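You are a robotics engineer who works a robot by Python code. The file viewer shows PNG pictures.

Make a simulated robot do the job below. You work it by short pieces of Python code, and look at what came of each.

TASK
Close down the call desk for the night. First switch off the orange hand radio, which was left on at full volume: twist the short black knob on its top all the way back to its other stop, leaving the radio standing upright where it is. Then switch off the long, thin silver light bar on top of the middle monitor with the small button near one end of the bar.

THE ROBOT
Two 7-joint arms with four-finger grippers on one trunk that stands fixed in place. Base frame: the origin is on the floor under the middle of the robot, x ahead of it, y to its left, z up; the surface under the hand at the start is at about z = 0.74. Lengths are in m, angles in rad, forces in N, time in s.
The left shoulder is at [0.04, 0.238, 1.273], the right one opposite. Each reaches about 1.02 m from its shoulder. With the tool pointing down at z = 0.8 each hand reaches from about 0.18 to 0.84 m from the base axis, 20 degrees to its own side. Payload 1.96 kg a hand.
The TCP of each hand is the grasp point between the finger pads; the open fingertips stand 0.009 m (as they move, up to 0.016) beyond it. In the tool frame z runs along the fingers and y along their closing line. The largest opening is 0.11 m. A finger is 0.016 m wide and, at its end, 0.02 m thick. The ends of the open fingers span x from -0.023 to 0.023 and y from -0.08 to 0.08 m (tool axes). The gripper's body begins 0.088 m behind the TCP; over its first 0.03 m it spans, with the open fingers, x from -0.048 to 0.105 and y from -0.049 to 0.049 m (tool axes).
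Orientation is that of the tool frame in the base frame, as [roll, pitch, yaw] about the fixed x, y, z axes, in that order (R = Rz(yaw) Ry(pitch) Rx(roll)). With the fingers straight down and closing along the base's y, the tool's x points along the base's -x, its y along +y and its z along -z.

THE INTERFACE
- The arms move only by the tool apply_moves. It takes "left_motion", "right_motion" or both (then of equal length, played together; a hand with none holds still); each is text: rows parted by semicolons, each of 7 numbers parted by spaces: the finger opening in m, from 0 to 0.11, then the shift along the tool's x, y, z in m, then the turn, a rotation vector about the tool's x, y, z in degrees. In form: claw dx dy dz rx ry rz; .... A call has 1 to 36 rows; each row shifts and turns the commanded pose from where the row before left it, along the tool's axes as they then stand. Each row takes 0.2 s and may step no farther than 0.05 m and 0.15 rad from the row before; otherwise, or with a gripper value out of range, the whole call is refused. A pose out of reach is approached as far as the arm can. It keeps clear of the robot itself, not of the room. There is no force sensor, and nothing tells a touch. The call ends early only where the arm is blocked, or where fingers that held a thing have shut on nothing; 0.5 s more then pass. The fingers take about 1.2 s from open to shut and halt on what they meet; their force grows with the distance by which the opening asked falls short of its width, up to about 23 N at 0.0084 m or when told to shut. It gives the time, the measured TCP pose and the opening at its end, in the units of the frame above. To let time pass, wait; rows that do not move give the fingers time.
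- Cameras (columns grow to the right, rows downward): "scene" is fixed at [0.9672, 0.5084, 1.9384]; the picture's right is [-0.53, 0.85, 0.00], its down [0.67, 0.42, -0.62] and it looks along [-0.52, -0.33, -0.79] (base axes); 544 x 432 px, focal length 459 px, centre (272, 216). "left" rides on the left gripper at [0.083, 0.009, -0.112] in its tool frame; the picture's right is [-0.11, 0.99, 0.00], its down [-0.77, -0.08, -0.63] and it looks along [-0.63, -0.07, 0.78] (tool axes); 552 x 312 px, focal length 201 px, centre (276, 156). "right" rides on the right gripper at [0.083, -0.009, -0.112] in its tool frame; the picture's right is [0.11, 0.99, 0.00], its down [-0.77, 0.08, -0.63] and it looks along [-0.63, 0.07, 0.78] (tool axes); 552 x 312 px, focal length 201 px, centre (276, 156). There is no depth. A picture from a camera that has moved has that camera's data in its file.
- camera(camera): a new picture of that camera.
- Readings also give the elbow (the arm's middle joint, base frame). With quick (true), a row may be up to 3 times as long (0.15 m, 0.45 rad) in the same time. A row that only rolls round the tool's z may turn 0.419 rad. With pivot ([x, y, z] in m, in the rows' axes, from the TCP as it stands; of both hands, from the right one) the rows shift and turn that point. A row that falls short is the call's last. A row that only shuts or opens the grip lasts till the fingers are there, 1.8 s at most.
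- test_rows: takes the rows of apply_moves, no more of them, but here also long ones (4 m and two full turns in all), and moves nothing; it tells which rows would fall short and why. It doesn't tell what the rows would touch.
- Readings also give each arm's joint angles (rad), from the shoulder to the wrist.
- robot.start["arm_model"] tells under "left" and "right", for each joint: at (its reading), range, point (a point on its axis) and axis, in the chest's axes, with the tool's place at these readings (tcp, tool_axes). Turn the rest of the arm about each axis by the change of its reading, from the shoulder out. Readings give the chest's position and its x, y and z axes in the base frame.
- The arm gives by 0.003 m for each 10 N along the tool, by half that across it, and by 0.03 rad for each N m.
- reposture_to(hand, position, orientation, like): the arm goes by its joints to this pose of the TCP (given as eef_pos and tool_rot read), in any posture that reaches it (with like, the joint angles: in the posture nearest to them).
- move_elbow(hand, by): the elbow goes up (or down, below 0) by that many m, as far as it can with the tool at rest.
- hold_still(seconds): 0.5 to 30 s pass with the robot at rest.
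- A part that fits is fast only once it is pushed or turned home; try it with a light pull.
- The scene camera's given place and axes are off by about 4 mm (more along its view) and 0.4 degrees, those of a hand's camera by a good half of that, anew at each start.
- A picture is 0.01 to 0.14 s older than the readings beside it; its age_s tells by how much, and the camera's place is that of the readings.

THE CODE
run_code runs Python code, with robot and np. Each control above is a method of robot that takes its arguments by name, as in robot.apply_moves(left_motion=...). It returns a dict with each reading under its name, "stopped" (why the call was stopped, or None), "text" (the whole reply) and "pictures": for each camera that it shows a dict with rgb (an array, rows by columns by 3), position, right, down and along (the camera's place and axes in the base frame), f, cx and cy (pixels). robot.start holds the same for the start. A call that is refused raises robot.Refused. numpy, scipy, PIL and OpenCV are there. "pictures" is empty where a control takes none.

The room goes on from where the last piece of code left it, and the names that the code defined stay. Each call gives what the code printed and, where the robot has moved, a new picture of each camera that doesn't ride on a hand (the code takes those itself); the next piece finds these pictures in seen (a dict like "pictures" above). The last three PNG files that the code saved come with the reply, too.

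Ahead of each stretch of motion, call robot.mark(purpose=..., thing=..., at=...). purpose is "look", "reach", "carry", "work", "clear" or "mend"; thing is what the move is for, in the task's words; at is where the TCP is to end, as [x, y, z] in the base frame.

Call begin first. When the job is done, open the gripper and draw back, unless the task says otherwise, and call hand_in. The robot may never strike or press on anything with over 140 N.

Request:
begin()

```text
The code runs in /workdir/runs/start0.
time: 0.0
left_eef_pos: [0.5987, 0.4187, 1.4639]
left_tool_rot: [3.141, 0.002, -2.997]
left_finger_gap: 0.1098
left_joint angles: [2.433, -0.129, 2.082, 1.014, -1.679, -2.211, 0.182]
left_elbow: [0.3428, 0.2108, 1.599]
right_eef_pos: [0.3512, -0.0998, 1.4213]
right_tool_rot: [-3.141, -0.001, -2.996]
right_finger_gap: 0.11
right_joint angles: [2.197, 0.494, -1.232, 1.937, -1.703, 2.414, -2.531]
right_elbow: [0.3612, -0.4195, 1.5182]
chest position: [0.0013, 0.0001, 1.2726]
chest axes: [[1.0, 0.0, 0.0], [0.0, 1.0, 0.0], [0.0, 0.0, 1.0]]
at 0 s; pictures: scene
```

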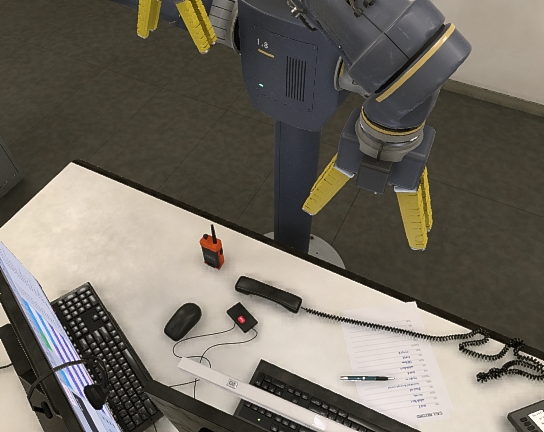

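```python
from PIL import Image
import json
print(robot.start.keys())
print(robot.start['arm_model'])
P={}
for c in ['scene','left','right']:
    r=robot.camera(camera=c)
    p=r['pictures'][c]; P[c]=p
    print(c,{k:v for k,v in p.items() if k!='rgb'})
    im=Image.fromarray(p['rgb']); im=im.resize((im.width*2,im.height*2),Image.LANCZOS); im.save(c+'.png')
```

```text
dict_keys(['stopped', 'text', 'time', 'left_eef_pos', 'left_tool_rot', 'left_finger_gap', 'left_joint angles', 'left_elbow', 'right_eef_pos', 'right_tool_rot', 'right_finger_gap', 'right_joint angles', 'right_elbow', 'chest position', 'chest axes', 'pictures', 'arm_model'])
{'left': {'at': [2.43212, -0.12985, 2.08288, 1.01421, -1.67848, -2.21098, 0.18134], 'range': [[-1.15192, 2.96706], [-0.40143, 2.56563], [-2.56563, 2.56563], [0.03491, 2.51327], [-2.86234, 2.86234], [-2.86234, 2.86234], [-3.00197, 3.00197]], 'point': [[0.04, 0.1611, 0.0], [0.04, 0.2383, 0.0], [0.1258, 0.2211, 0.0999], [0.3406, 0.2096, 0.3252], [0.43, 0.264, 0.3723], [0.598, 0.4194, 0.4188], [0.5981, 0.4195, 0.3638]], 'axis': [[0.0, -1.0, 0.0], [-0.7587, 0.0, 0.6514], [-0.6459, 0.1295, -0.7523], [-0.6201, 0.4859, 0.616], [-0.7194, -0.6655, -0.1992], [-0.0325, -0.8658, 0.4993], [-0.0011, -0.001, 1.0]], 'slides': [False, False, False, False, False, False, False], 'tcp': [0.5983, 0.4197, 0.191], 'tool_axes': [[-0.9896, -0.1439, -0.0013], [-0.1439, 0.9896, 0.0008], [0.0011, 0.001, -1.0]]}, 'right': {'at': [2.19702, 0.4948, -1.23168, 1.93662, -1.70344, 2.41466, -2.53125], 'range': [[-1.15192, 2.96706], [-0.40143, 2.56563], [-2.56563, 2.56563], [0.03491, 2.51327], [-2.86234, 2.86234], [-2.86234, 2.86234], [-3.00197, 3.00197]], 'point': [[0.04, -0.1611, 0.0], [0.04, -0.2383, 0.0], [0.1347, -0.3014, 0.0685], [0.3611, -0.421, 0.2459], [0.3743, -0.322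, 0.3024], [0.3513, -0.1013, 0.3754], [0.3512, -0.1012, 0.3204]], 'axis': [[0.0, -1.0, 0.0], [0.5861, 0.0, -0.8102], [0.7131, -0.4748, 0.5158], [-0.6807, -0.2928, 0.6715], [-0.0984, 0.9449, 0.3123], [-0.5943, 0.6319, -0.4975], [-0.0022, 0.0021, -1.0]], 'slides': [False, False, False, False, False, False, False], 'tcp': [0.3508, -0.1008, 0.1475], 'tool_axes': [[-0.9896, -0.1438, 0.0019], [-0.1438, 0.9896, 0.0024], [-0.0022, 0.0021, -1.0]]}}
scene {'position': array([0.9672, 0.5084, 1.9384]), 'right': array([-0.5305,  0.8477,  0.    ]), 'down': array([ 0.668 ,  0.418 , -0.6156]), 'along': array([-0.5218, -0.3266, -0.7881]), 'f': 459.3, 'cx': 272.0, 'cy': 216.0, 'age_s': 0.104}
left {'position': array([0.5142, 0.4175, 1.5769]), 'right': array([-3.750e-02,  9.993e-01,  6.000e-04]), 'down': array([0.7745, 0.0286, 0.6319]), 'along': array([ 0.6314,  0.0242, -0.775 ]), 'f': 200.8, 'cx': 276.0, 'cy': 156.0, 'age_s': 0.113}
right {'position': array([ 0.2685, -0.1205,  1.532 ]), 'right': array([-0.249 ,  0.9685,  0.0017]), 'down': array([0.7531, 0.1925, 0.6292]), 'along': array([ 0.609 ,  0.1579, -0.7773]), 'f': 200.8, 'cx': 276.0, 'cy': 156.0, 'age_s': 0.123}
at 0 s; pictures: scene.png, left.png, right.png
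```

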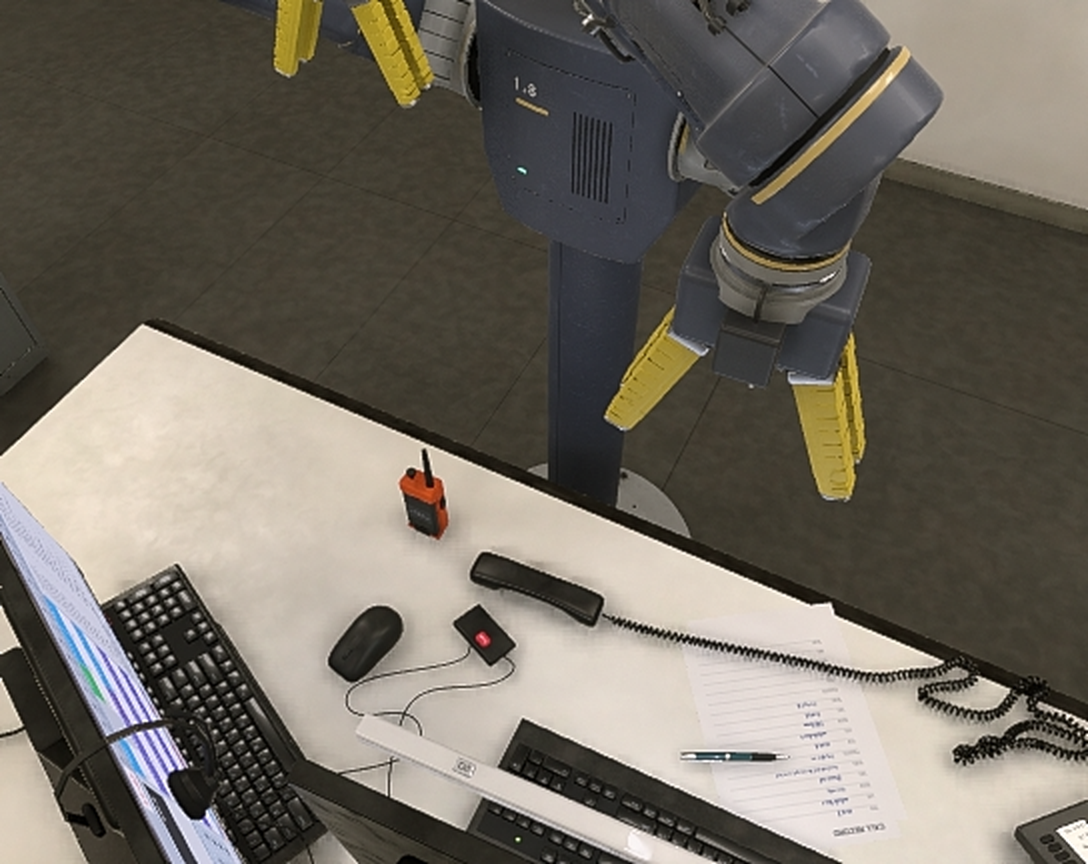

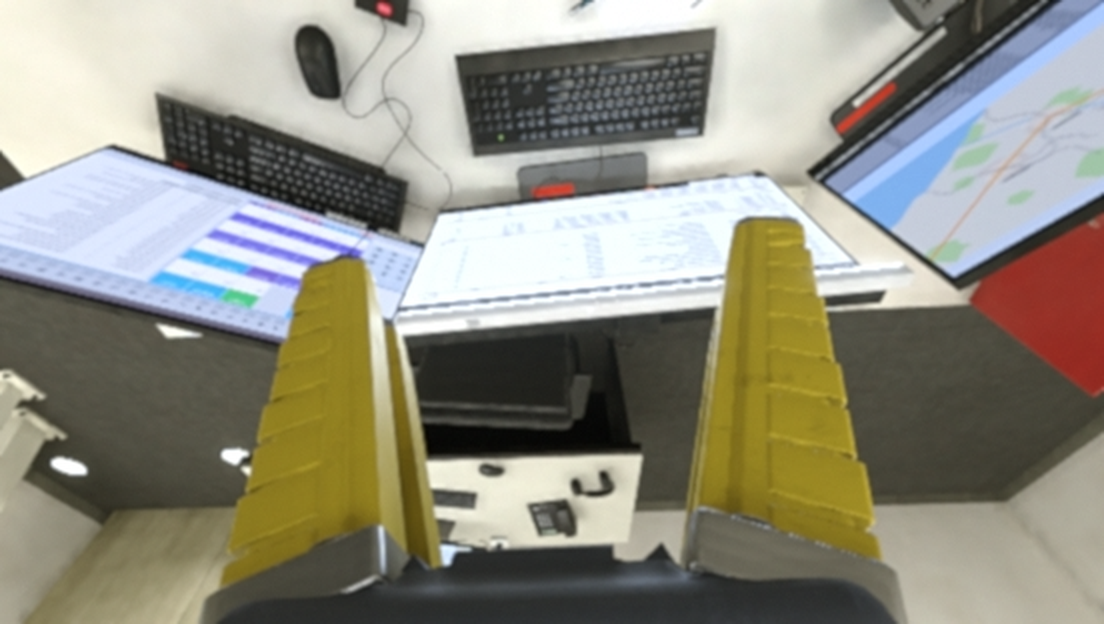

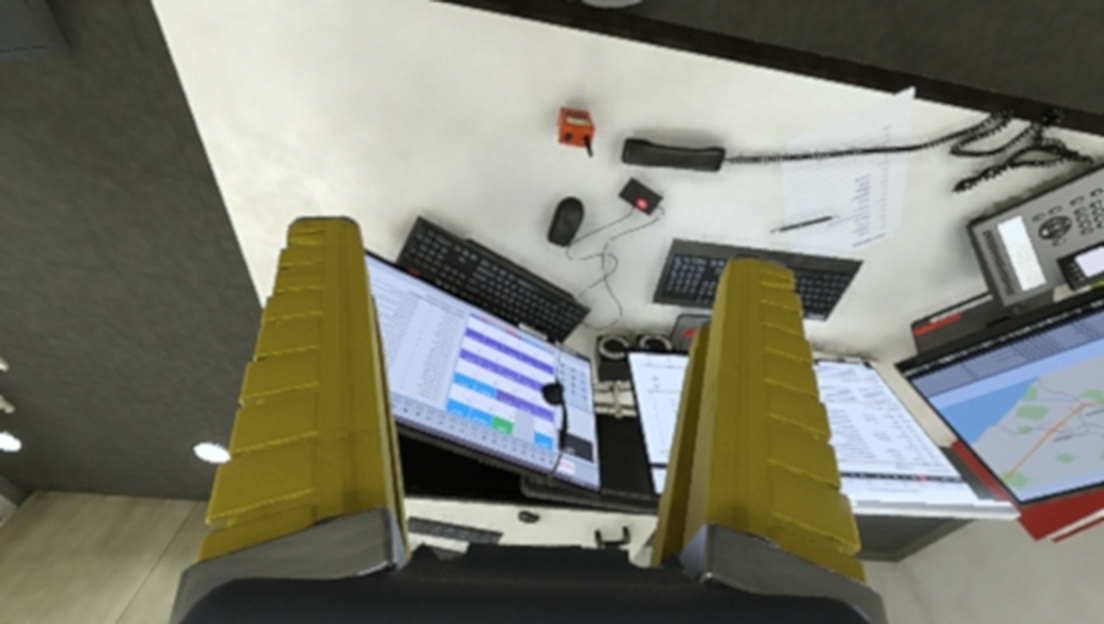

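```python
from scipy.spatial.transform import Rotation as Rot
def ray(p,u,v):
    d=np.array(p['along'])+np.array(p['right'])*(u-p['cx'])/p['f']+np.array(p['down'])*(v-p['cy'])/p['f']
    return np.array(p['position']),d/np.linalg.norm(d)
def onz(p,u,v,z):
    o,d=ray(p,u,v); return o+d*(z-o[2])/d[2]
def proj(p,X):
    d=np.array(X)-p['position']; z=d@p['along']
    return np.array([p['cx']+p['f']*(d@p['right'])/z,p['cy']+p['f']*(d@p['down'])/z])
def tri(obs):
    A=np.zeros((3,3));b=np.zeros(3)
    for p,u,v in obs:
        o,d=ray(p,u,v); M=np.eye(3)-np.outer(d,d); A+=M;b+=M@o
    X=np.linalg.solve(A,b)
    return X,[np.round(proj(p,X)-[u,v],1) for p,u,v in obs]
from PIL import ImageDraw
def crop(p,u0,v0,u1,v1,s,name,grid=10):
    im=Image.fromarray(p['rgb'] if isinstance(p,dict) else p).crop((u0,v0,u1,v1)).resize(((u1-u0)*s,(v1-v0)*s),Image.BICUBIC)
    d=ImageDraw.Draw(im)
    if grid:
      for u in range((u0//grid+1)*grid,u1,grid):
        d.line([((u-u0)*s,0),((u-u0)*s,8)],fill=(0,255,0)); d.text(((u-u0)*s+2,8),str(u),fill=(0,200,0))
      for v in range((v0//grid+1)*grid,v1,grid):
        d.line([(0,(v-v0)*s),(8,(v-v0)*s)],fill=(0,255,0)); d.text((10,(v-v0)*s-4),str(v),fill=(0,200,0))
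    im.save(name); return im
def avg(c,n=6):
    ps=[robot.camera(camera=c)['pictures'][c] for i in range(n)]
    p=dict(ps[-1]); p['rgb']=np.mean([q['rgb'] for q in ps],0).round().astype(np.uint8); return p
P={c:avg(c) for c in ['scene','left','right']}
P0=P
crop(P['scene'],180,215,245,280,14,'a.png')
crop(P['right'],265,40,315,90,16,'b.png')
crop(P['scene'],170,340,360,432,6,'c.png')
```

```text
at 0 s; pictures: a.png, b.png, c.png
```

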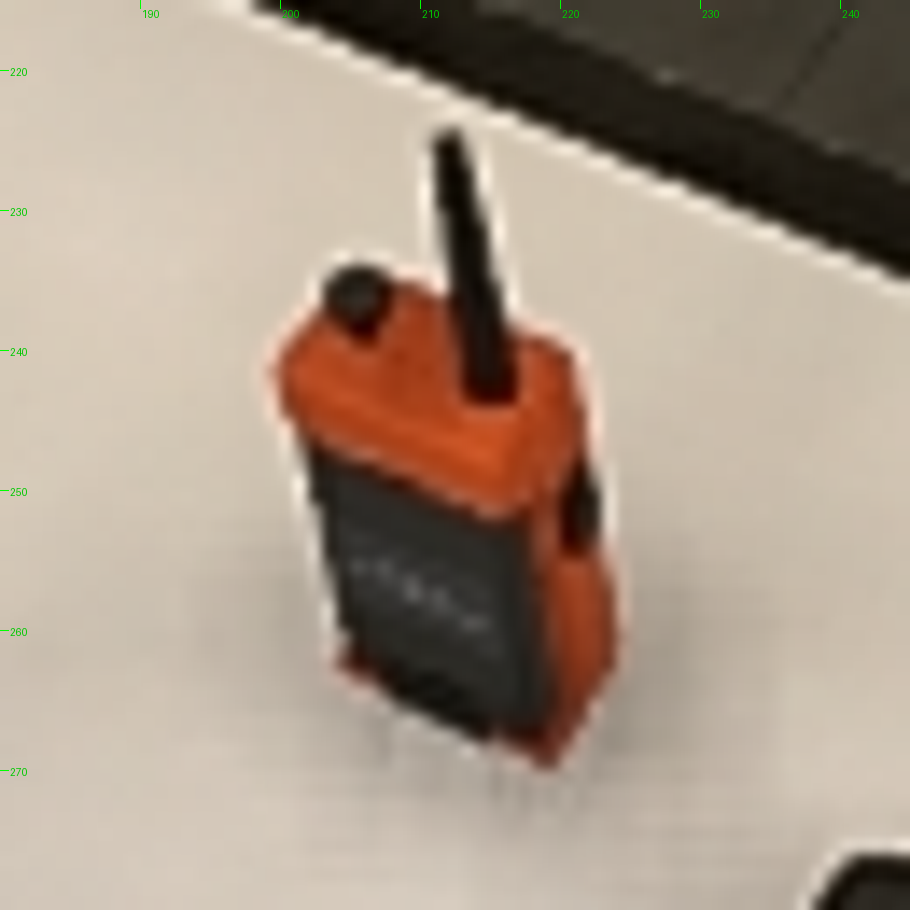

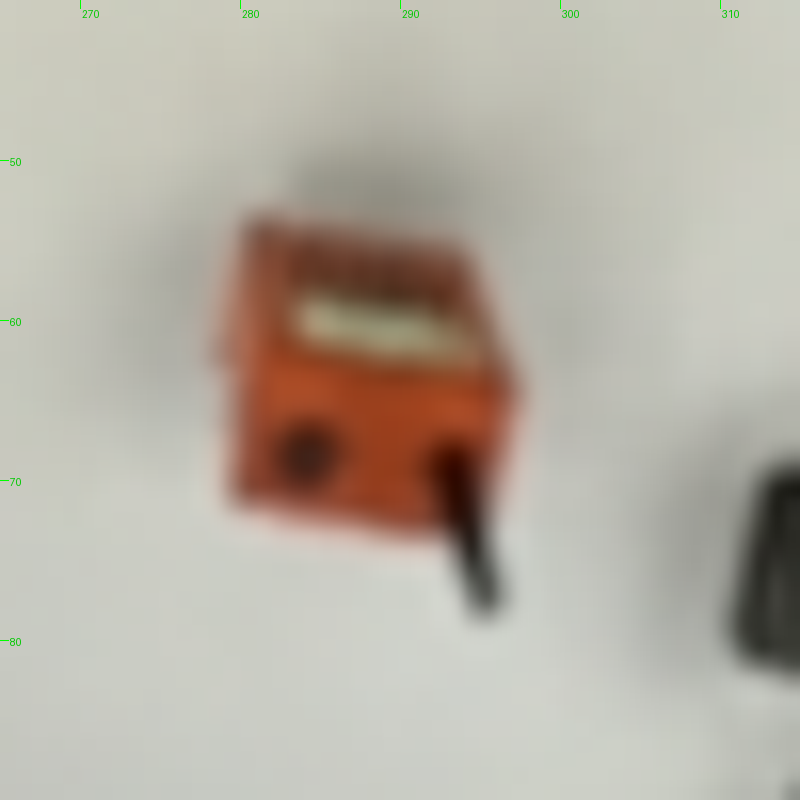

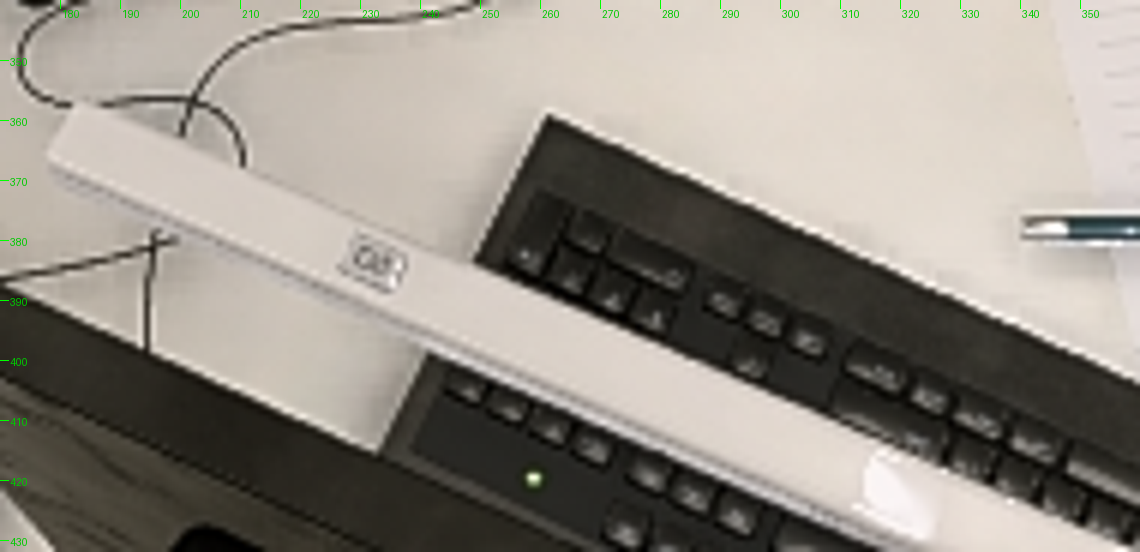

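```python
S,L,R=P['scene'],P['left'],P['right']
print('knob top',tri([(S,205.6,236),(R,284.2,68.8)]))
print('ant tip',tri([(S,212,224.7),(R,295.3,78)]))
print('ant base',tri([(S,215,242.5),(R,293.3,68.8)]))
for uv in [(204,262.5),(219,270),(224.5,261.5)]: print(onz(S,*uv,0.74))
for uv in [(280.3,53.3),(294,55)]: print(onz(R,*uv,0.74))
crop(L,180,130,300,190,9,'a.png')
crop(R,300,160,530,280,5,'b.png')
crop(S,215,370,250,400,24,'c.png',5)
print('red button',tri([(S,241.5,319.3),(R,320.7,101.5),(L,192.2,4.5)]))
```

```text
knob top (array([ 0.43308201, -0.04875209,  0.88900348]), [array([-1. ,  0.1]), array([ 0.8, -0.4])])
ant tip (array([ 0.43055734, -0.01955125,  0.95939251]), [array([-1.1,  0.1]), array([ 0.9, -0.5])])
ant base (array([ 0.42979735, -0.01994735,  0.87496549]), [array([-0.9,  0.1]), array([ 0.7, -0.4])])
[ 0.43787028 -0.06905978  0.74      ]
[ 0.43511643 -0.01425094  0.74      ]
[ 0.40156294 -0.01785462  0.74      ]
[ 0.42594705 -0.06271808  0.74      ]
[ 0.41904498 -0.01339693  0.74      ]
red button (array([0.54949728, 0.14402135, 0.76680299]), [array([-1.3,  2.4]), array([1.3, 0.1]), array([-2. , -2.1])])
at 0 s; pictures: a.png, b.png, c.png
```

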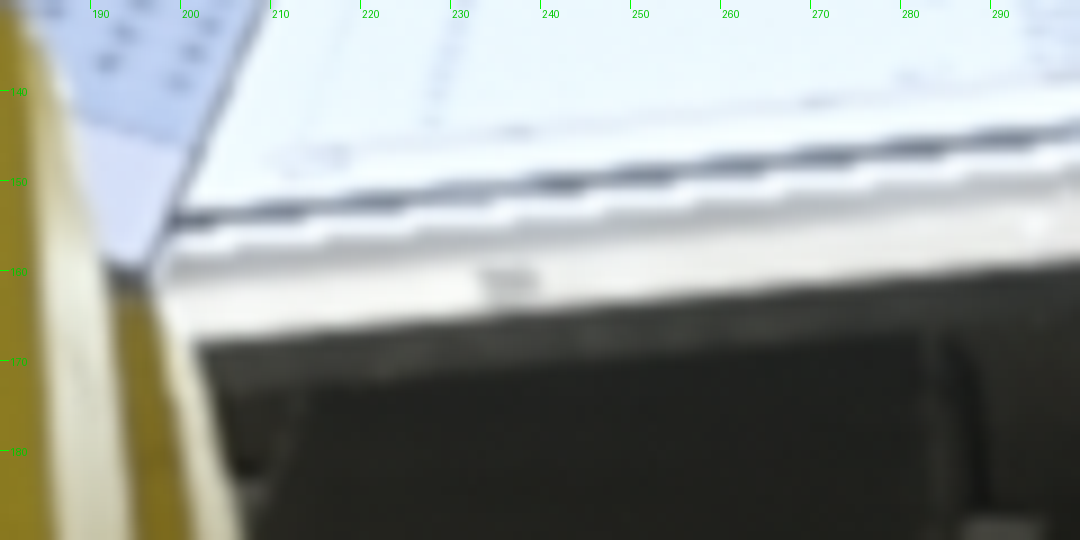

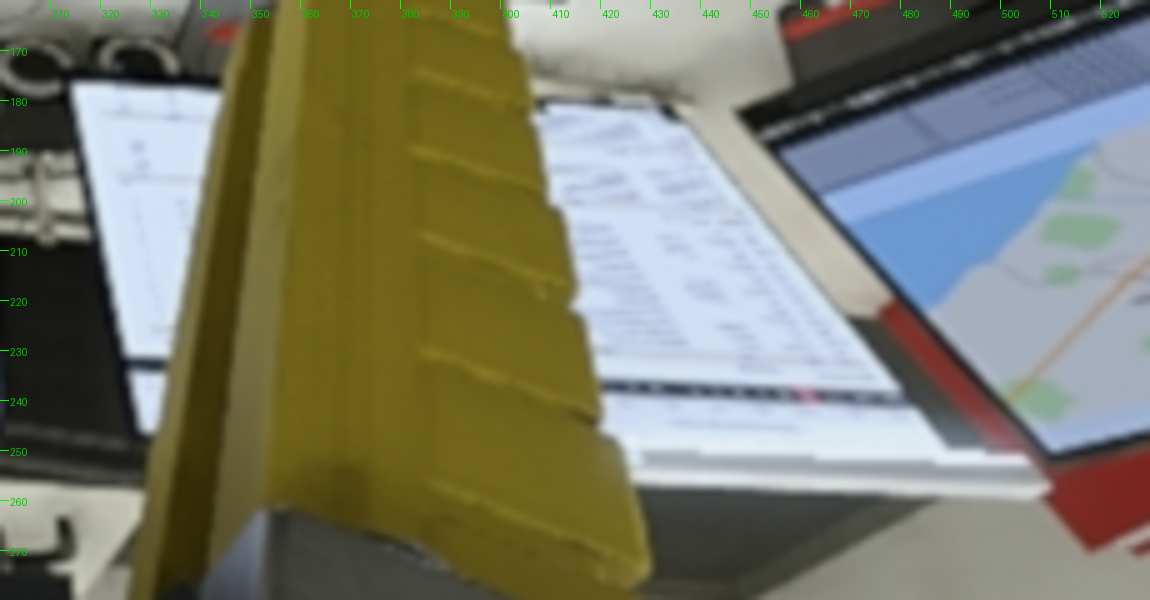

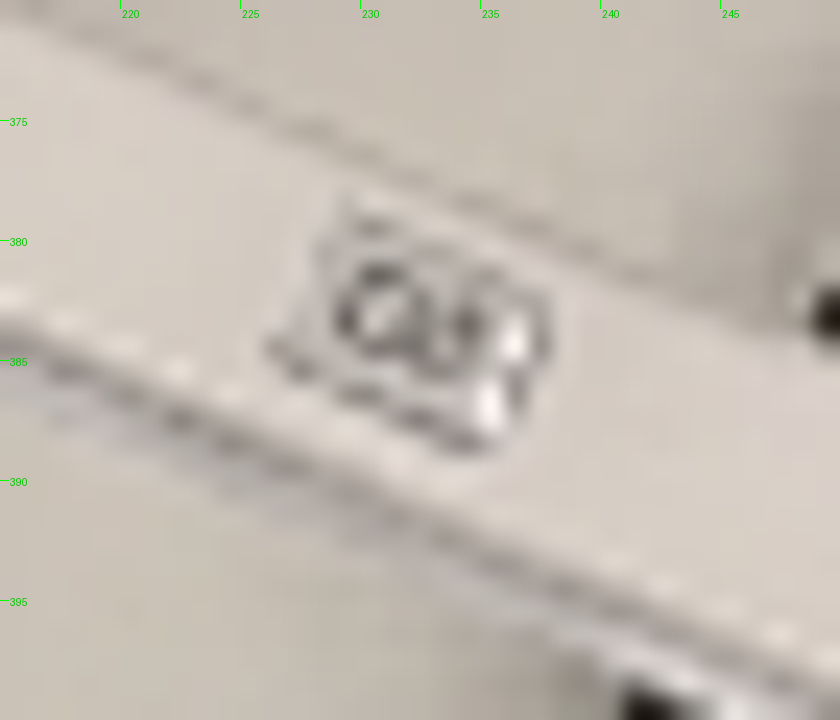

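```python
print('bar button',tri([(S,232.3,383.6),(L,236.5,161.3)]))
crop(S,290,130,450,260,7,'a.png')
crop(S,125,0,235,65,10,'b.png')
crop(R,80,90,460,312,3,'c.png',20)
```

```text
bar button (array([0.80719289, 0.33960461, 1.24022956]), [array([0.9, 0.7]), array([-0.8,  0.1])])
at 0 s; pictures: a.png, b.png, c.png
```

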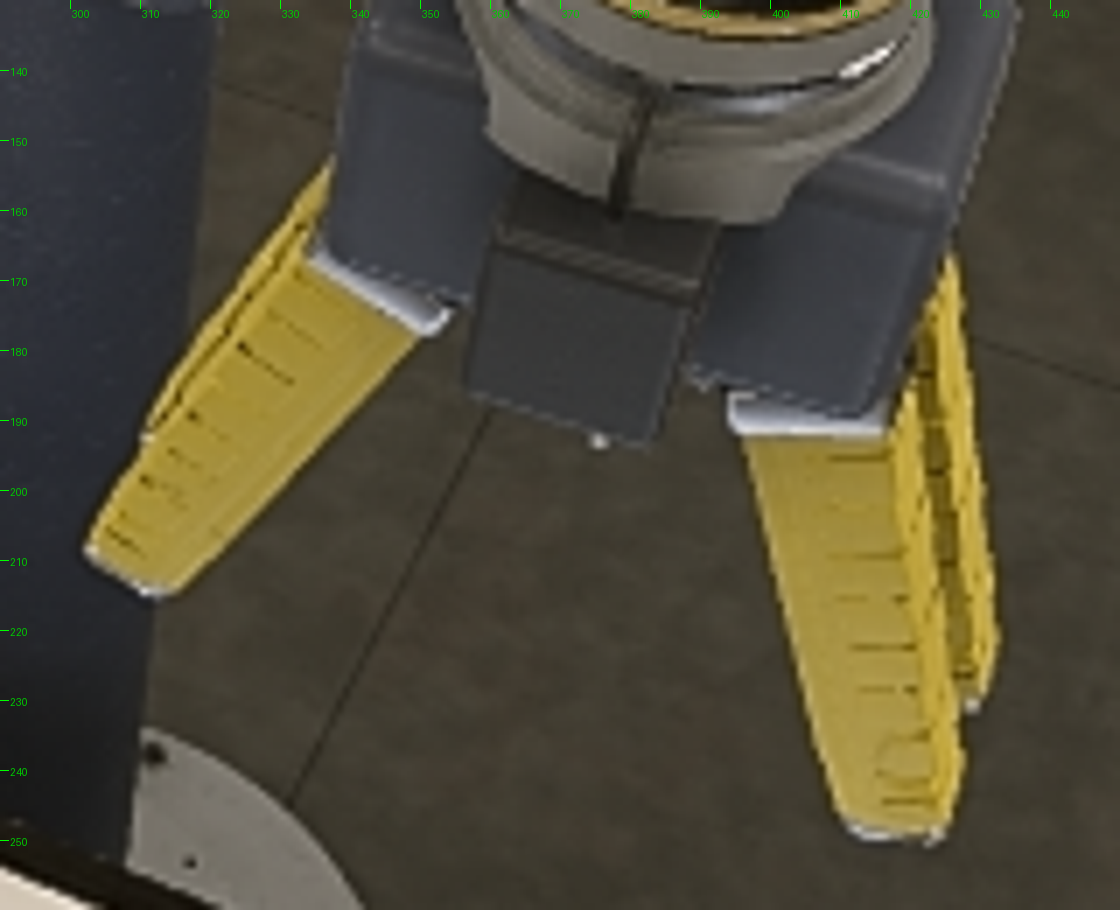

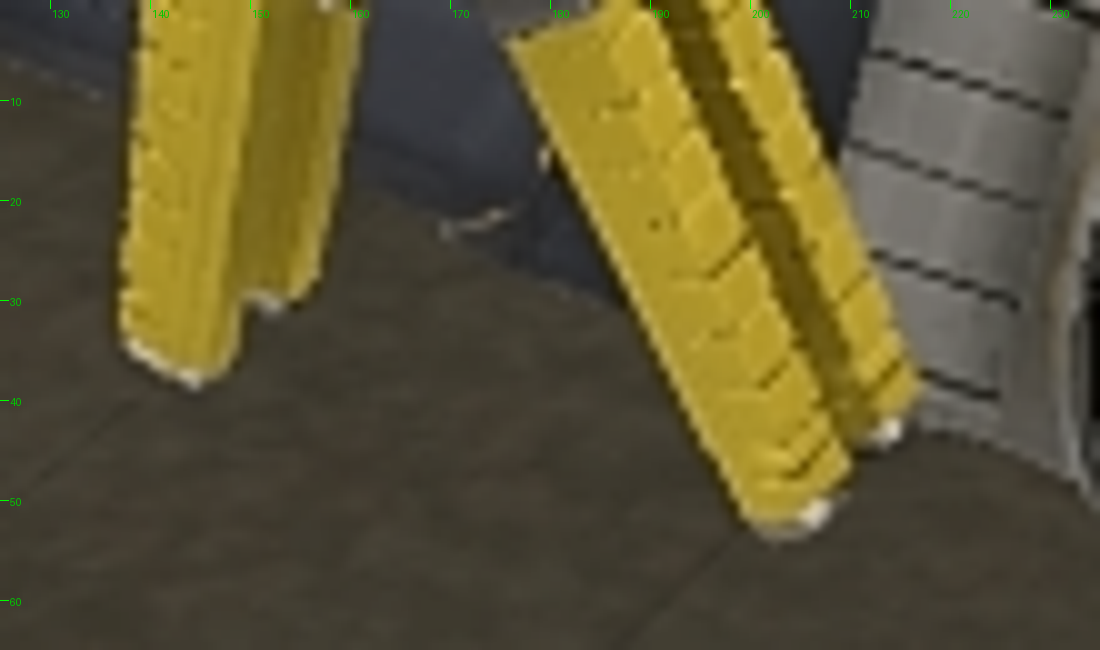

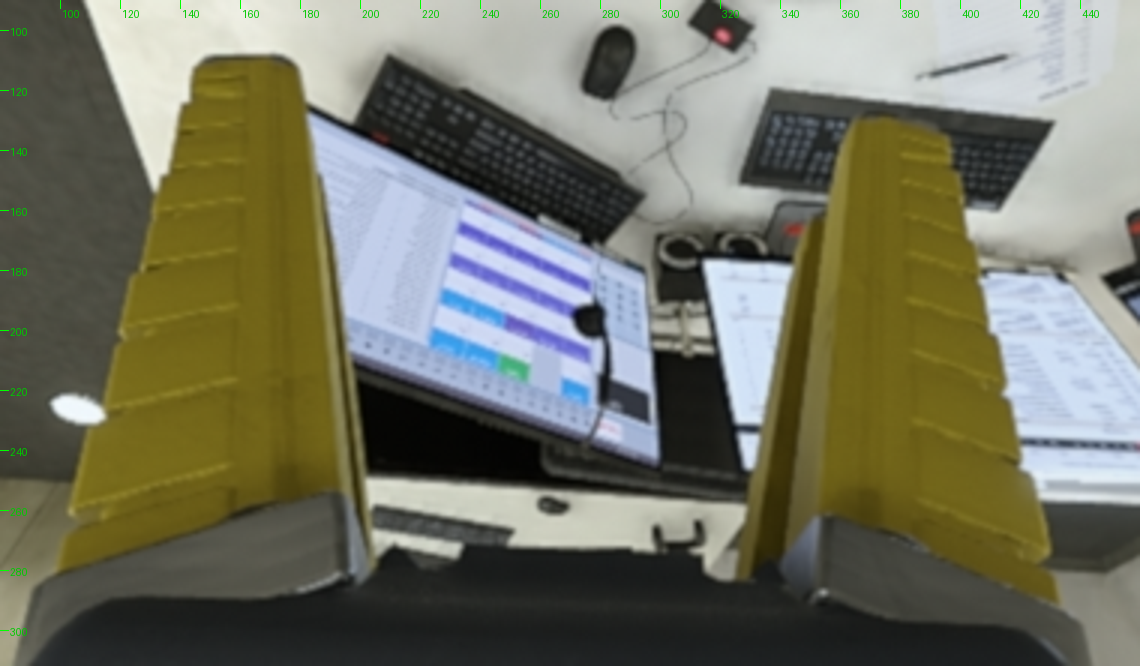

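```python
from scipy.spatial.transform import Slerp
AM=robot.start['arm_model']; CH=np.array(robot.start['chest position'])
def fk(h,q):
    m=AM[h]; Rm=np.eye(3); t=np.zeros(3); pts=[]
    for i in range(7):
        p=np.array(m['point'][i]); a=np.array(m['axis'][i]); a/=np.linalg.norm(a)
        pts.append(Rm@p+t+CH)
        Ri=Rot.from_rotvec(a*(q[i]-m['at'][i])).as_matrix()
        t=t+Rm@(p-Ri@p); Rm=Rm@Ri
    return Rm@np.array(m['tcp'])+t+CH, Rm@np.array(m['tool_axes']).T, np.array(pts)
ST=dict(robot.start)
def pose(h,st=None):
    st=st or ST
    return np.array(st[h+'_eef_pos']),Rot.from_euler('xyz',st[h+'_tool_rot']).as_matrix()
def Rdown(head):
    a=np.radians(head); x=np.array([np.cos(a),np.sin(a),0]); z=np.array([0,0,-1.]); return np.c_[x,np.cross(z,x),z]
def Rside(yaw,tilt,up=1):
    a,t=np.radians([yaw,tilt]); z=np.array([np.cos(t)*np.cos(a),np.cos(t)*np.sin(a),-np.sin(t)])
    x=up*np.array([np.sin(t)*np.cos(a),np.sin(t)*np.sin(a),np.cos(t)]); return np.c_[x,np.cross(z,x),z]
def rows_from(p0,R0,seq):
    out=[]
    for p,Rm,g in seq:
        d=R0.T@(p-p0); rv=np.degrees(Rot.from_matrix(R0.T@Rm).as_rotvec())
        out.append('%.4f %.5f %.5f %.5f %.3f %.3f %.3f'%(g,*d,*rv)); p0,R0=p,Rm
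    return '; '.join(out)
def ease(n,a=0.2):
    t=(np.arange(n)+.5)/n; w=np.minimum(1,np.minimum(t,1-t)/a+0.15); return np.cumsum(w)/w.sum()
def line(p0,R0,p1,R1,g0,g1,n,via=None,a=0.2):
    rv=Rot.from_matrix(R0.T@R1).as_rotvec(); seq=[]
    for s in ease(n,a):
        p=p0+(p1-p0)*s if via is None else (1-s)**2*p0+2*s*(1-s)*np.array(via)+s*s*p1
        seq.append((p,R0@Rot.from_rotvec(rv*s).as_matrix(),g0+(g1-g0)*s))
    return seq
from scipy.optimize import least_squares
def iks(h,p,Rm,n=40,seed=0):
    rng=np.random.default_rng(seed); rg=np.array(AM[h]['range']); out=[]
    for i in range(n):
        q0=rng.uniform(rg[:,0],rg[:,1])
        def f(q):
            a,b,_=fk(h,q); return np.r_[a-p,0.3*Rot.from_matrix(b.T@Rm).as_rotvec()]
        r=least_squares(f,q0,bounds=(rg[:,0],rg[:,1]),max_nfev=60)
        if r.cost<1e-7: out.append(r.x)
    return out
pl,Rl=pose('left'); pr,Rr=pose('right')
for nm,p1,R1 in [('front',np.array([0.35,-0.045,0.82]),Rside(6,20)),('side',np.array([0.42,0.05,0.86]),Rside(-84,28))]:
    print(nm,np.degrees(Rot.from_matrix(Rl.T@R1).magnitude()))
    s=line(pl,Rl,p1,R1,.11,.11,30)
    print(robot.test_rows(left_motion=rows_from(pl,Rl,s))['text'])
    for q in iks('left',p1,R1,20): print(np.round(q,2),np.round(fk('left',q)[2][3],2))
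s=line(pr,Rr,np.array([0.422,-0.06,1.0]),Rdown(45),.11,.04,24)
print(robot.test_rows(right_motion=rows_from(pr,Rr,s))['text'])
```

```text
front 178.14940698663347
left hand would fall short: row 14, 15, 16, 17, 19, 20, 21, 22, 23, 24, 25, 26, 27, 28, 29, 30 (row 14: the arm would meet the robot's body; short by 0.031 m and 0.122 rad; another posture of the arm reaches the last pose)
[ 0.5   0.12 -1.84  1.98  1.05  2.86  0.3 ] [0.25 0.26 0.88]
[-0.67 -0.4  -0.56  1.98 -1.36 -0.57 -2.04] [-0.18  0.05  0.94]
[-0.66 -0.39 -0.56  1.98 -1.35 -0.59 -2.03] [-0.18  0.05  0.94]
[-0.13  0.07 -1.16  1.98 -0.74 -1.64 -1.47] [-0.    0.24  0.83]
[-0.66 -0.39 -0.56  1.98  1.49  0.58  0.81] [-0.18  0.05  0.94]
[-0.21  0.03 -1.07  1.98 -0.83 -1.51 -1.56] [-0.04  0.22  0.84]
[-0.18  0.05 -1.11  1.98 -0.79 -1.56 -1.53] [-0.02  0.23  0.83]
[ 0.    0.12 -1.3   1.98  1.39  1.86  0.65] [0.05 0.26 0.83]
side 103.71871346374185
left hand would fall short: row 24, 25, 26, 27, 28, 30 (row 24: the arm would meet the robot's body; short by 0.021 m and 0.052 rad; another posture of the arm reaches the last pose)
[ 0.29  0.69 -0.76  2.05 -2.01  1.   -1.06] [0.17 0.5  0.94]
[ 0.37  0.75 -0.89  2.05 -1.95  0.87 -1.  ] [0.19 0.52 0.96]
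[ 0.05 -0.23  0.24  2.06  2.05 -2.64  2.99] [0.09 0.15 0.84]
every row is in reach
at 0 s; pictures: scene
```

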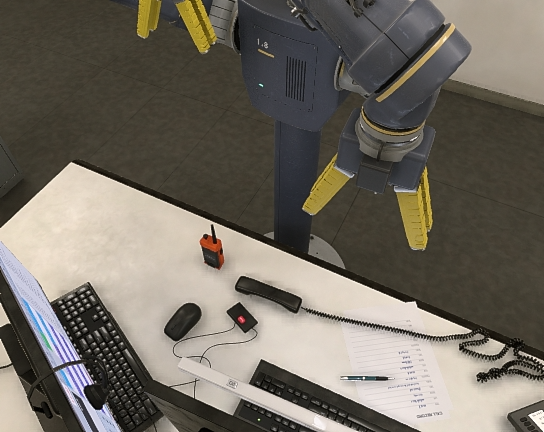

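```python
CMD={h:(*pose(h),0.11) for h in ['left','right']}
def play(h,seq,**kw):
    global ST
    p0,R0,g0=CMD[h]
    r=robot.apply_moves(**{h+'_motion':rows_from(p0,R0,seq)},**kw)
    ST=r; CMD[h]=seq[-1]
    p,Rm=pose(h)
    print('stopped',r['stopped'],'t',r['time'],'pos',p,'err',np.round(p-seq[-1][0],4),'roterr',np.round(np.degrees(Rot.from_matrix(Rm@seq[-1][1].T).as_rotvec()),2),'gap',r[h+'_finger_gap'],'q',r[h+'_joint angles'],'elbow',r[h+'_elbow'])
    return r
def test(h,seq):
    p0,R0,g0=CMD[h]; print(robot.test_rows(**{h+'_motion':rows_from(p0,R0,seq)})['text'])
p1=np.array([0.412,-0.066,1.10]); R1=Rdown(115)
s=line(pr,Rr,p1,R1,.11,.06,13)
test('right',s)
robot.mark(purpose='reach',thing='short black knob on the orange hand radio',at=[0.422,-0.06,0.893])
r=play('right',s)
print(r['text'])
V=[avg('right')]
crop(V[-1],0,0,552,312,2,'a.png',50)
u,v=proj(V[-1],[0.43,-0.04,0.87]).astype(int); crop(V[-1],u-45,v-45,u+45,v+45,10,'b.png')
```

```text
every row is in reach
stopped None t 3.4 pos [ 0.412  -0.0658  1.1014] err [0.     0.0002 0.0014] roterr [ 0.23  0.33 -0.18] gap 0.0604 q [1.541, 0.456, -1.363, 2.232, -2.217, 2.155, -0.97] elbow [0.4512, -0.4031, 1.2703]
time: 3.4
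left_eef_pos: [0.5986, 0.4187, 1.464]
left_tool_rot: [3.141, 0.002, -2.997]
left_finger_gap: 0.1098
left_joint angles: [2.433, -0.129, 2.082, 1.014, -1.679, -2.211, 0.182]
left_elbow: [0.3428, 0.2108, 1.599]
right_eef_pos: [0.412, -0.0658, 1.1014]
right_tool_rot: [-3.138, -0.006, 2.004]
right_finger_gap: 0.0604
right_joint angles: [1.541, 0.456, -1.363, 2.232, -2.217, 2.155, -0.97]
right_elbow: [0.4512, -0.4031, 1.2703]
right joints allow a turn about the tool's z of: [4.363, -2.269]
chest position: [0.0013, 0.0001, 1.2726]
chest axes: [[1.0, 0.0, 0.0], [0.0, 1.0, 0.0], [0.0, 0.0, 1.0]]
at 3 s; pictures: scene, a.png, b.png
```

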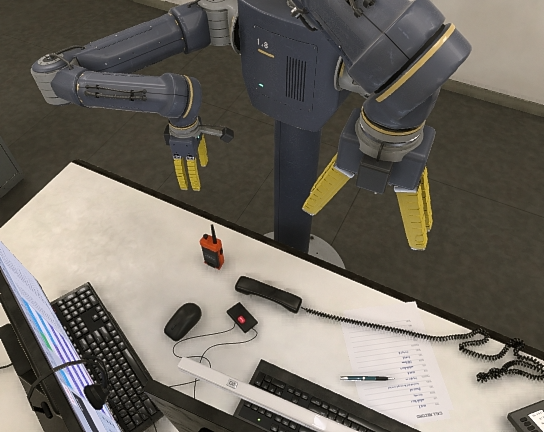

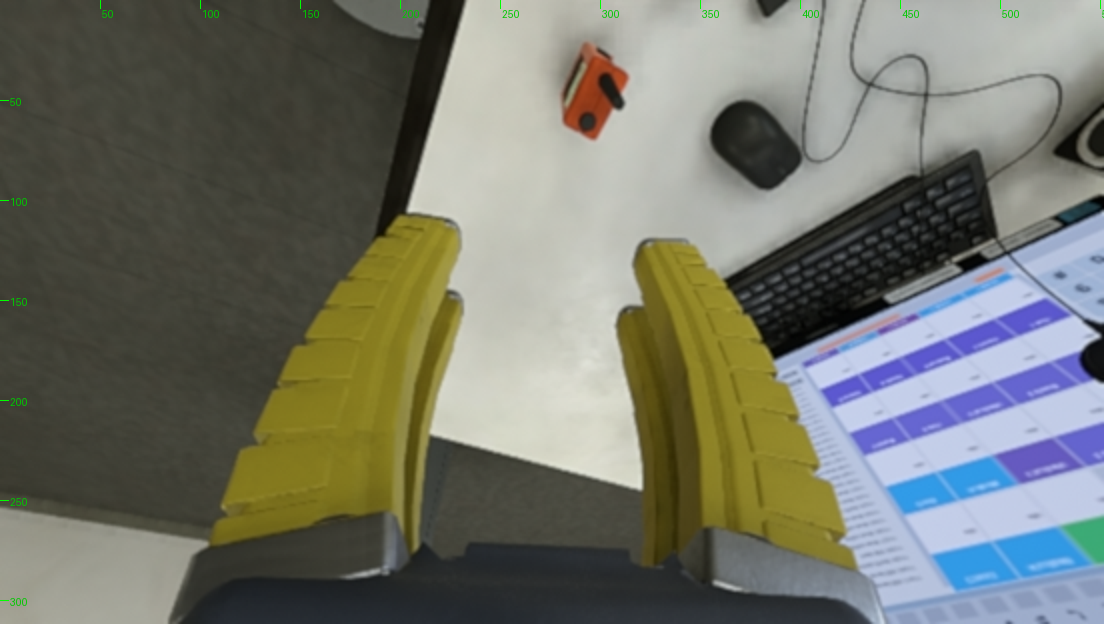

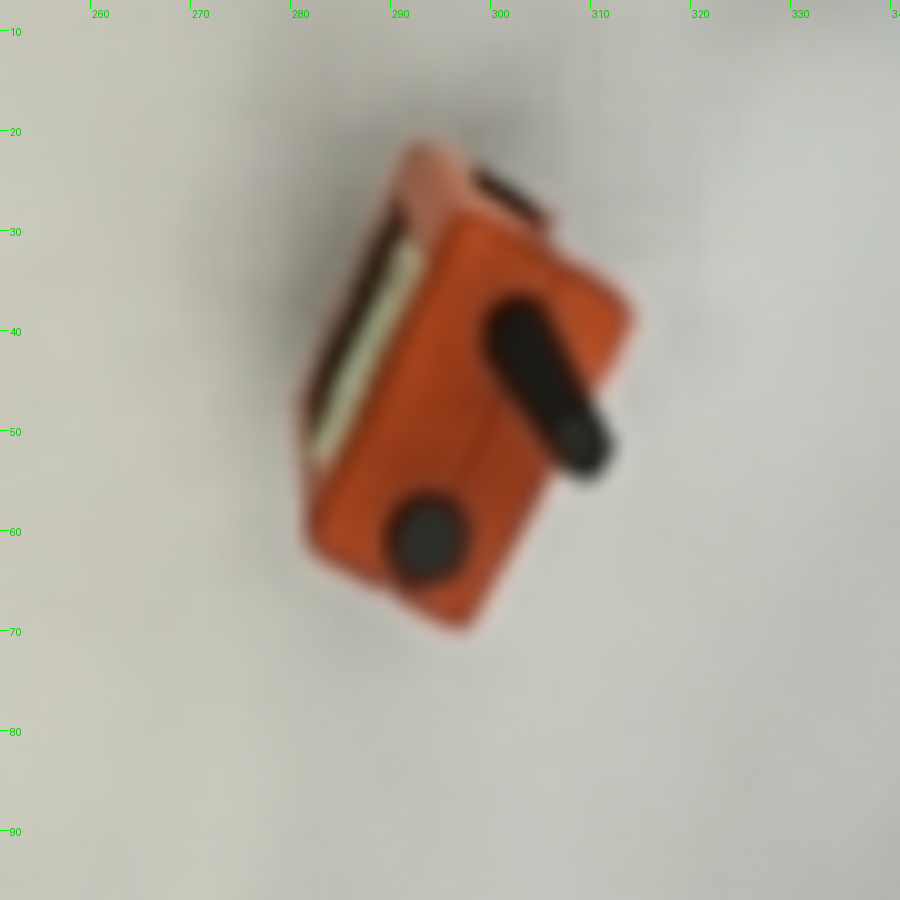

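```python
A=V[0]
print('knob',tri([(S,205.6,236),(R,284.2,68.8),(A,293.9,61.2)]))
print('tip',tri([(S,212,224.7),(R,295.3,78),(A,309.3,51.6)]))
print('base',tri([(S,215,242.5),(R,293.3,68.8),(A,302.8,40.2)]))
for uv in [(296.5,26.5),(315,38),(297.5,71),(281,61.5)]: print(onz(A,*uv,0.87))
S1=avg('scene')
crop(S1,160,110,240,200,11,'a.png')
p,Rm=pose('right')
for t in [[0,0,0],[0.083,-0.009,-0.112]]: print(proj(S1,p+Rm@np.array(t)))
def totool(pic,h='right',st=None):
    p,Rm=pose(h,st); q=dict(pic); q['position']=Rm.T@(pic['position']-p)
    for k in ['right','down','along']: q[k]=Rm.T@pic[k]
    return q
At=totool(A); print({k:At[k] for k in ['position','right','down','along']})
def onx(p,u,v,x):
    o,d=ray(p,u,v); return o+d*(x-o[0])/d[0]
crop(A,170,95,370,195,6,'b.png')
```

```text
knob (array([ 0.432132  , -0.04912941,  0.88799113]), [array([-0.9,  0. ]), array([ 0.8, -0.9]), array([0.9, 0.4])])
tip (array([ 0.42906511, -0.0199749 ,  0.95783185]), [array([-0.8,  0. ]), array([ 0.9, -1.2]), array([1.8, 1.1])])
base (array([ 0.42919842, -0.02033784,  0.87431688]), [array([-0.9,  0. ]), array([ 0.7, -0.7]), array([0.7, 0.1])])
[ 0.41103602 -0.01162659  0.87      ]
[ 0.44296416 -0.00942045  0.87      ]
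[ 0.44749141 -0.06168794  0.87      ]
[ 0.4166368  -0.06326156  0.87      ]
[194.34453994 177.3645222 ]
[223.98499366 144.29057033]
{'position': array([ 0.08330738, -0.01088357, -0.1121638 ]), 'right': array([1.05608518e-01, 9.94404328e-01, 6.11705130e-05]), 'down': array([-0.77056292,  0.08184679, -0.63213285]), 'along': array([-0.62856579,  0.06679524,  0.77500761])}
at 3 s; pictures: a.png, b.png
```

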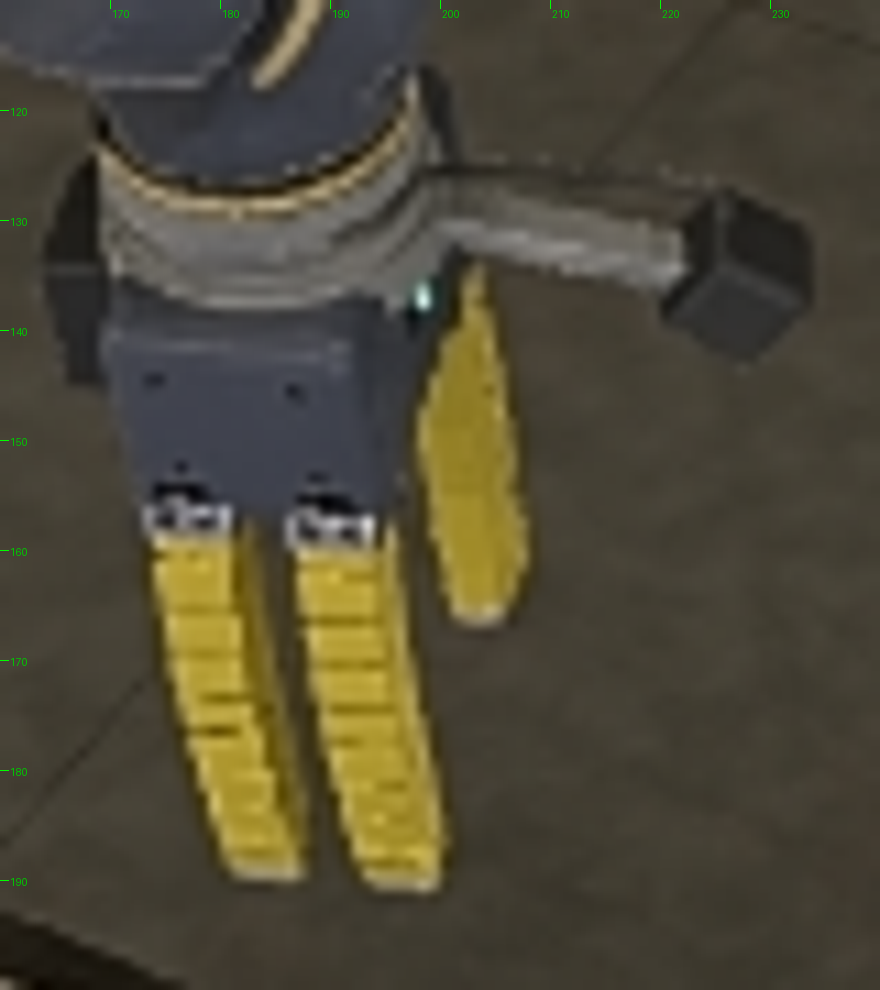

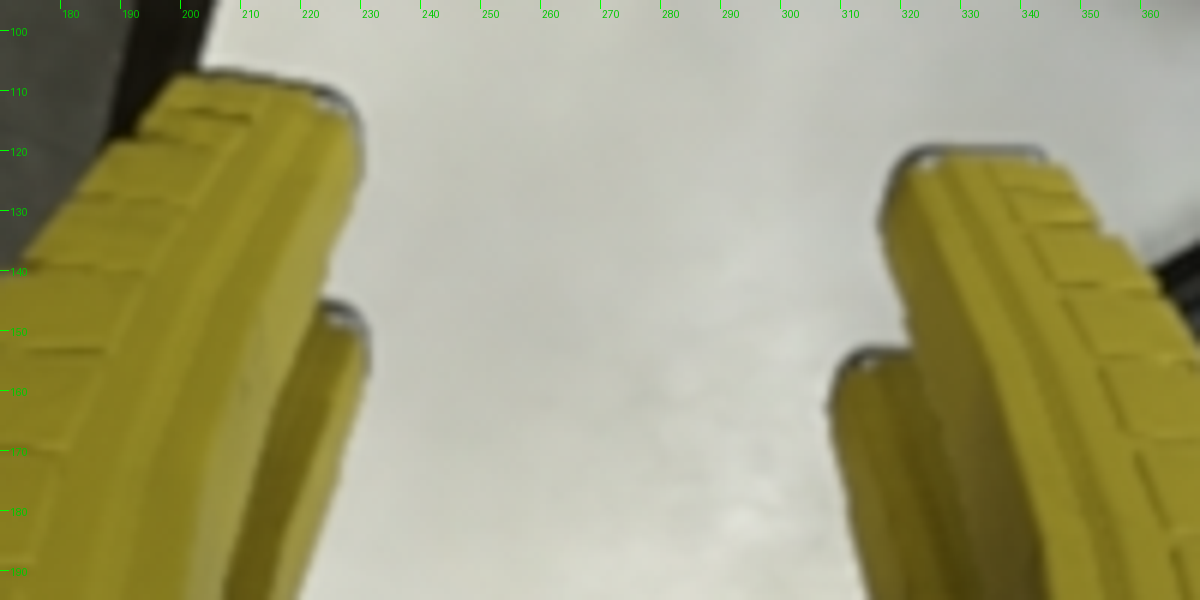

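```python
for uv in [(203,106.5),(224,109.5),(229,116),(318,124),(323,119.5),(343,119.5)]: print(uv,np.round(onx(At,*uv,0.022),4))
for uv in [(225,145),(231,151),(309,157),(314,153)]: print(uv,np.round(onx(At,*uv,-0.008),4))
K=np.array([0.431,-0.049,0.888])
R2=Rdown(46); p2=K-R2@np.array([0.015,0,0]); p2[2]=0.985
p0,R0,g0=CMD['right']
s=line(p0,R0,p2,R2,g0,.034,11)
r=play('right',s)
B=avg('right'); V.append(B)
crop(B,0,0,552,312,2,'a.png',50)
u,v=proj(B,[0.43,-0.04,0.88]).astype(int); crop(B,u-60,v-50,u+60,v+50,9,'b.png')
print(proj(B,K))
```

```text
(203, 106.5) [ 0.022  -0.0514  0.0075]
(224, 109.5) [ 0.022  -0.0378  0.0061]
(229, 116) [ 0.022  -0.0332 -0.0017]
(318, 124) [ 0.022   0.0223 -0.0012]
(323, 119.5) [0.022  0.0267 0.0055]
(343, 119.5) [0.022  0.041  0.0082]
(225, 145) [-0.008  -0.0392  0.0084]
(231, 151) [-0.008  -0.0337  0.0019]
(309, 157) [-0.008   0.0234  0.0024]
(314, 153) [-0.008   0.0279  0.0078]
stopped None t 5.9 pos [ 0.4202 -0.0595  0.9853] err [-0.0004  0.0003  0.0003] roterr [ 0.22  0.23 -0.11] gap 0.0359 q [1.262, 0.445, -1.393, 2.199, -2.545, 2.197, 0.133] elbow [0.4348, -0.3958, 1.1535]
[279.21852848  79.32878306]
at 6 s; pictures: scene, a.png, b.png
```

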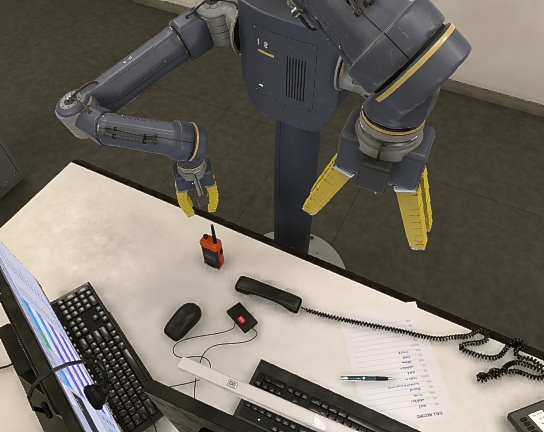

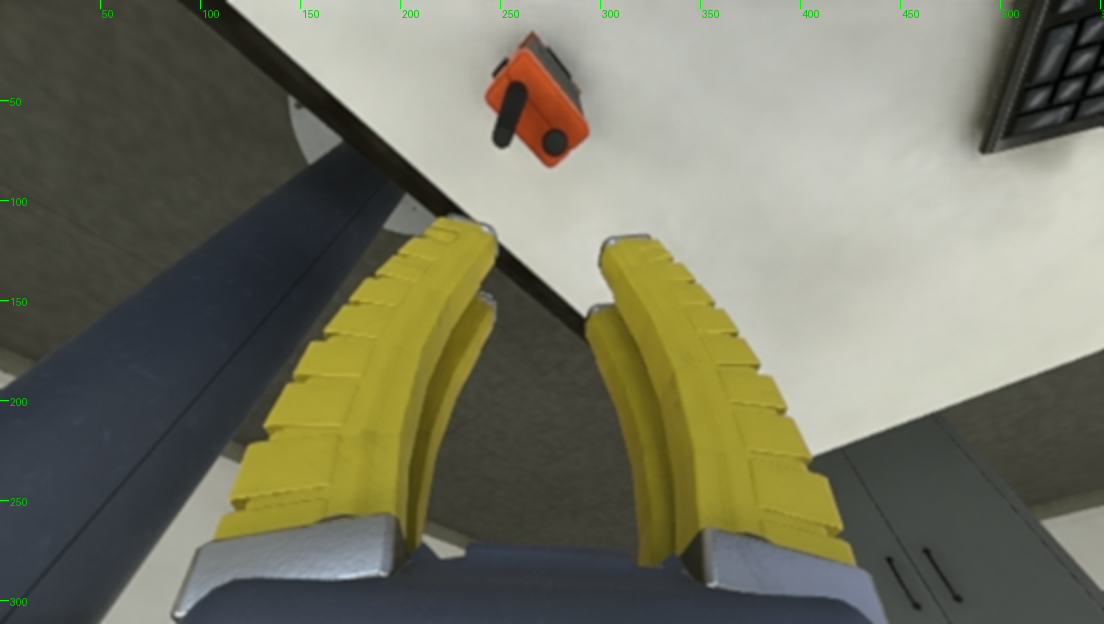

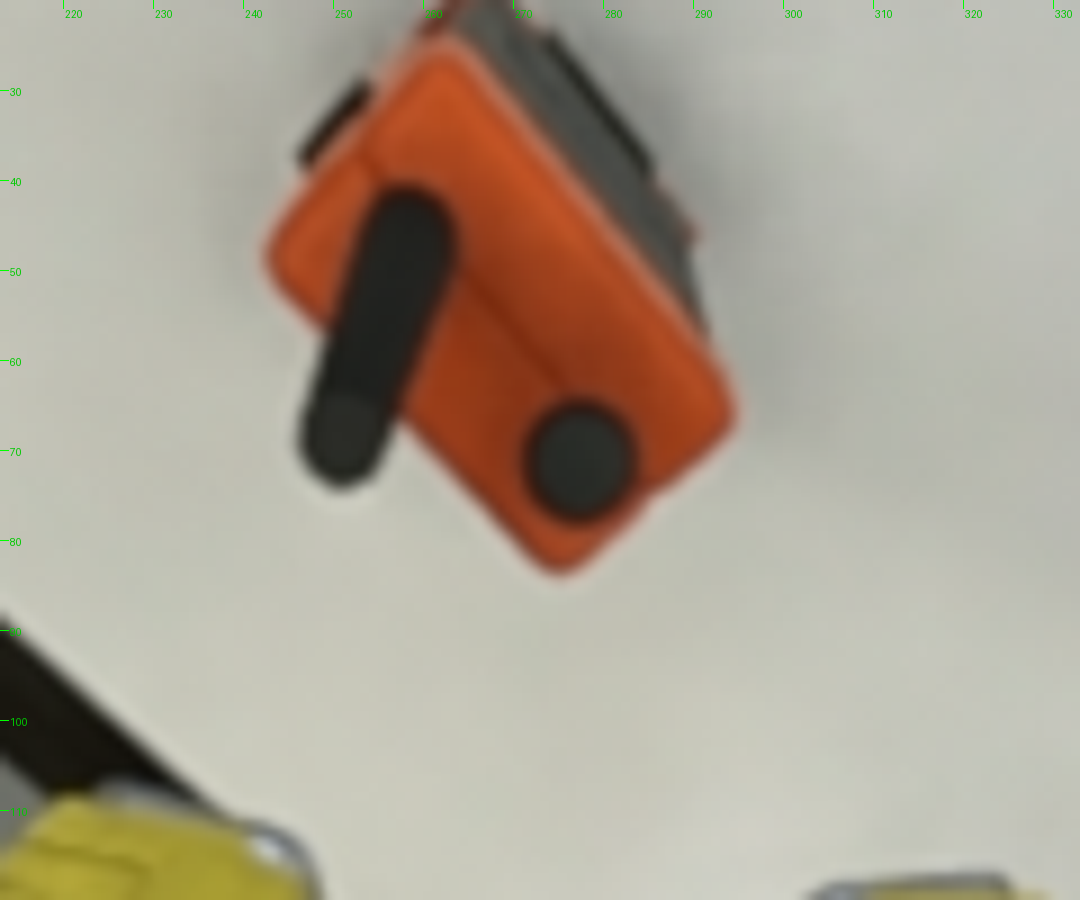

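```python
STB=dict(ST)
def sheet(items,name,h=12,s=12,cols=4):
    W=2*h*s; rows=(len(items)+cols-1)//cols
    out=Image.new('RGB',(cols*W,rows*W))
    for i,(p,u,v) in enumerate(items):
        u0,v0=int(u)-h,int(v)-h
        im=crop(p,u0,v0,u0+2*h,v0+2*h,s,'/tmp/t.jpg',5)
        d=ImageDraw.Draw(im); x,y=(u-u0)*s,(v-v0)*s
        d.line([(x-6,y),(x+6,y)],fill=(0,255,255)); d.line([(x,y-6),(x,y+6)],fill=(0,255,255))
        out.paste(im,((i%cols)*W,(i//cols)*W))
    out.save(name)
sheet([(S,88.5,282),(R,209.5,108),(L,78,46.5),(B,490.5,76.5),
(R,294.5,154),(A,488.5,75),(L,204,91),(B,277.3,71.9),
(S,201.8,357),(R,303,128),(A,433,43.5),(L,192.5,49.5),
(S,195.5,380.7),(R,303,139),(A,463,47),(L,203,66)],'a.png')
```

```text
at 6 s; pictures: a.png
```

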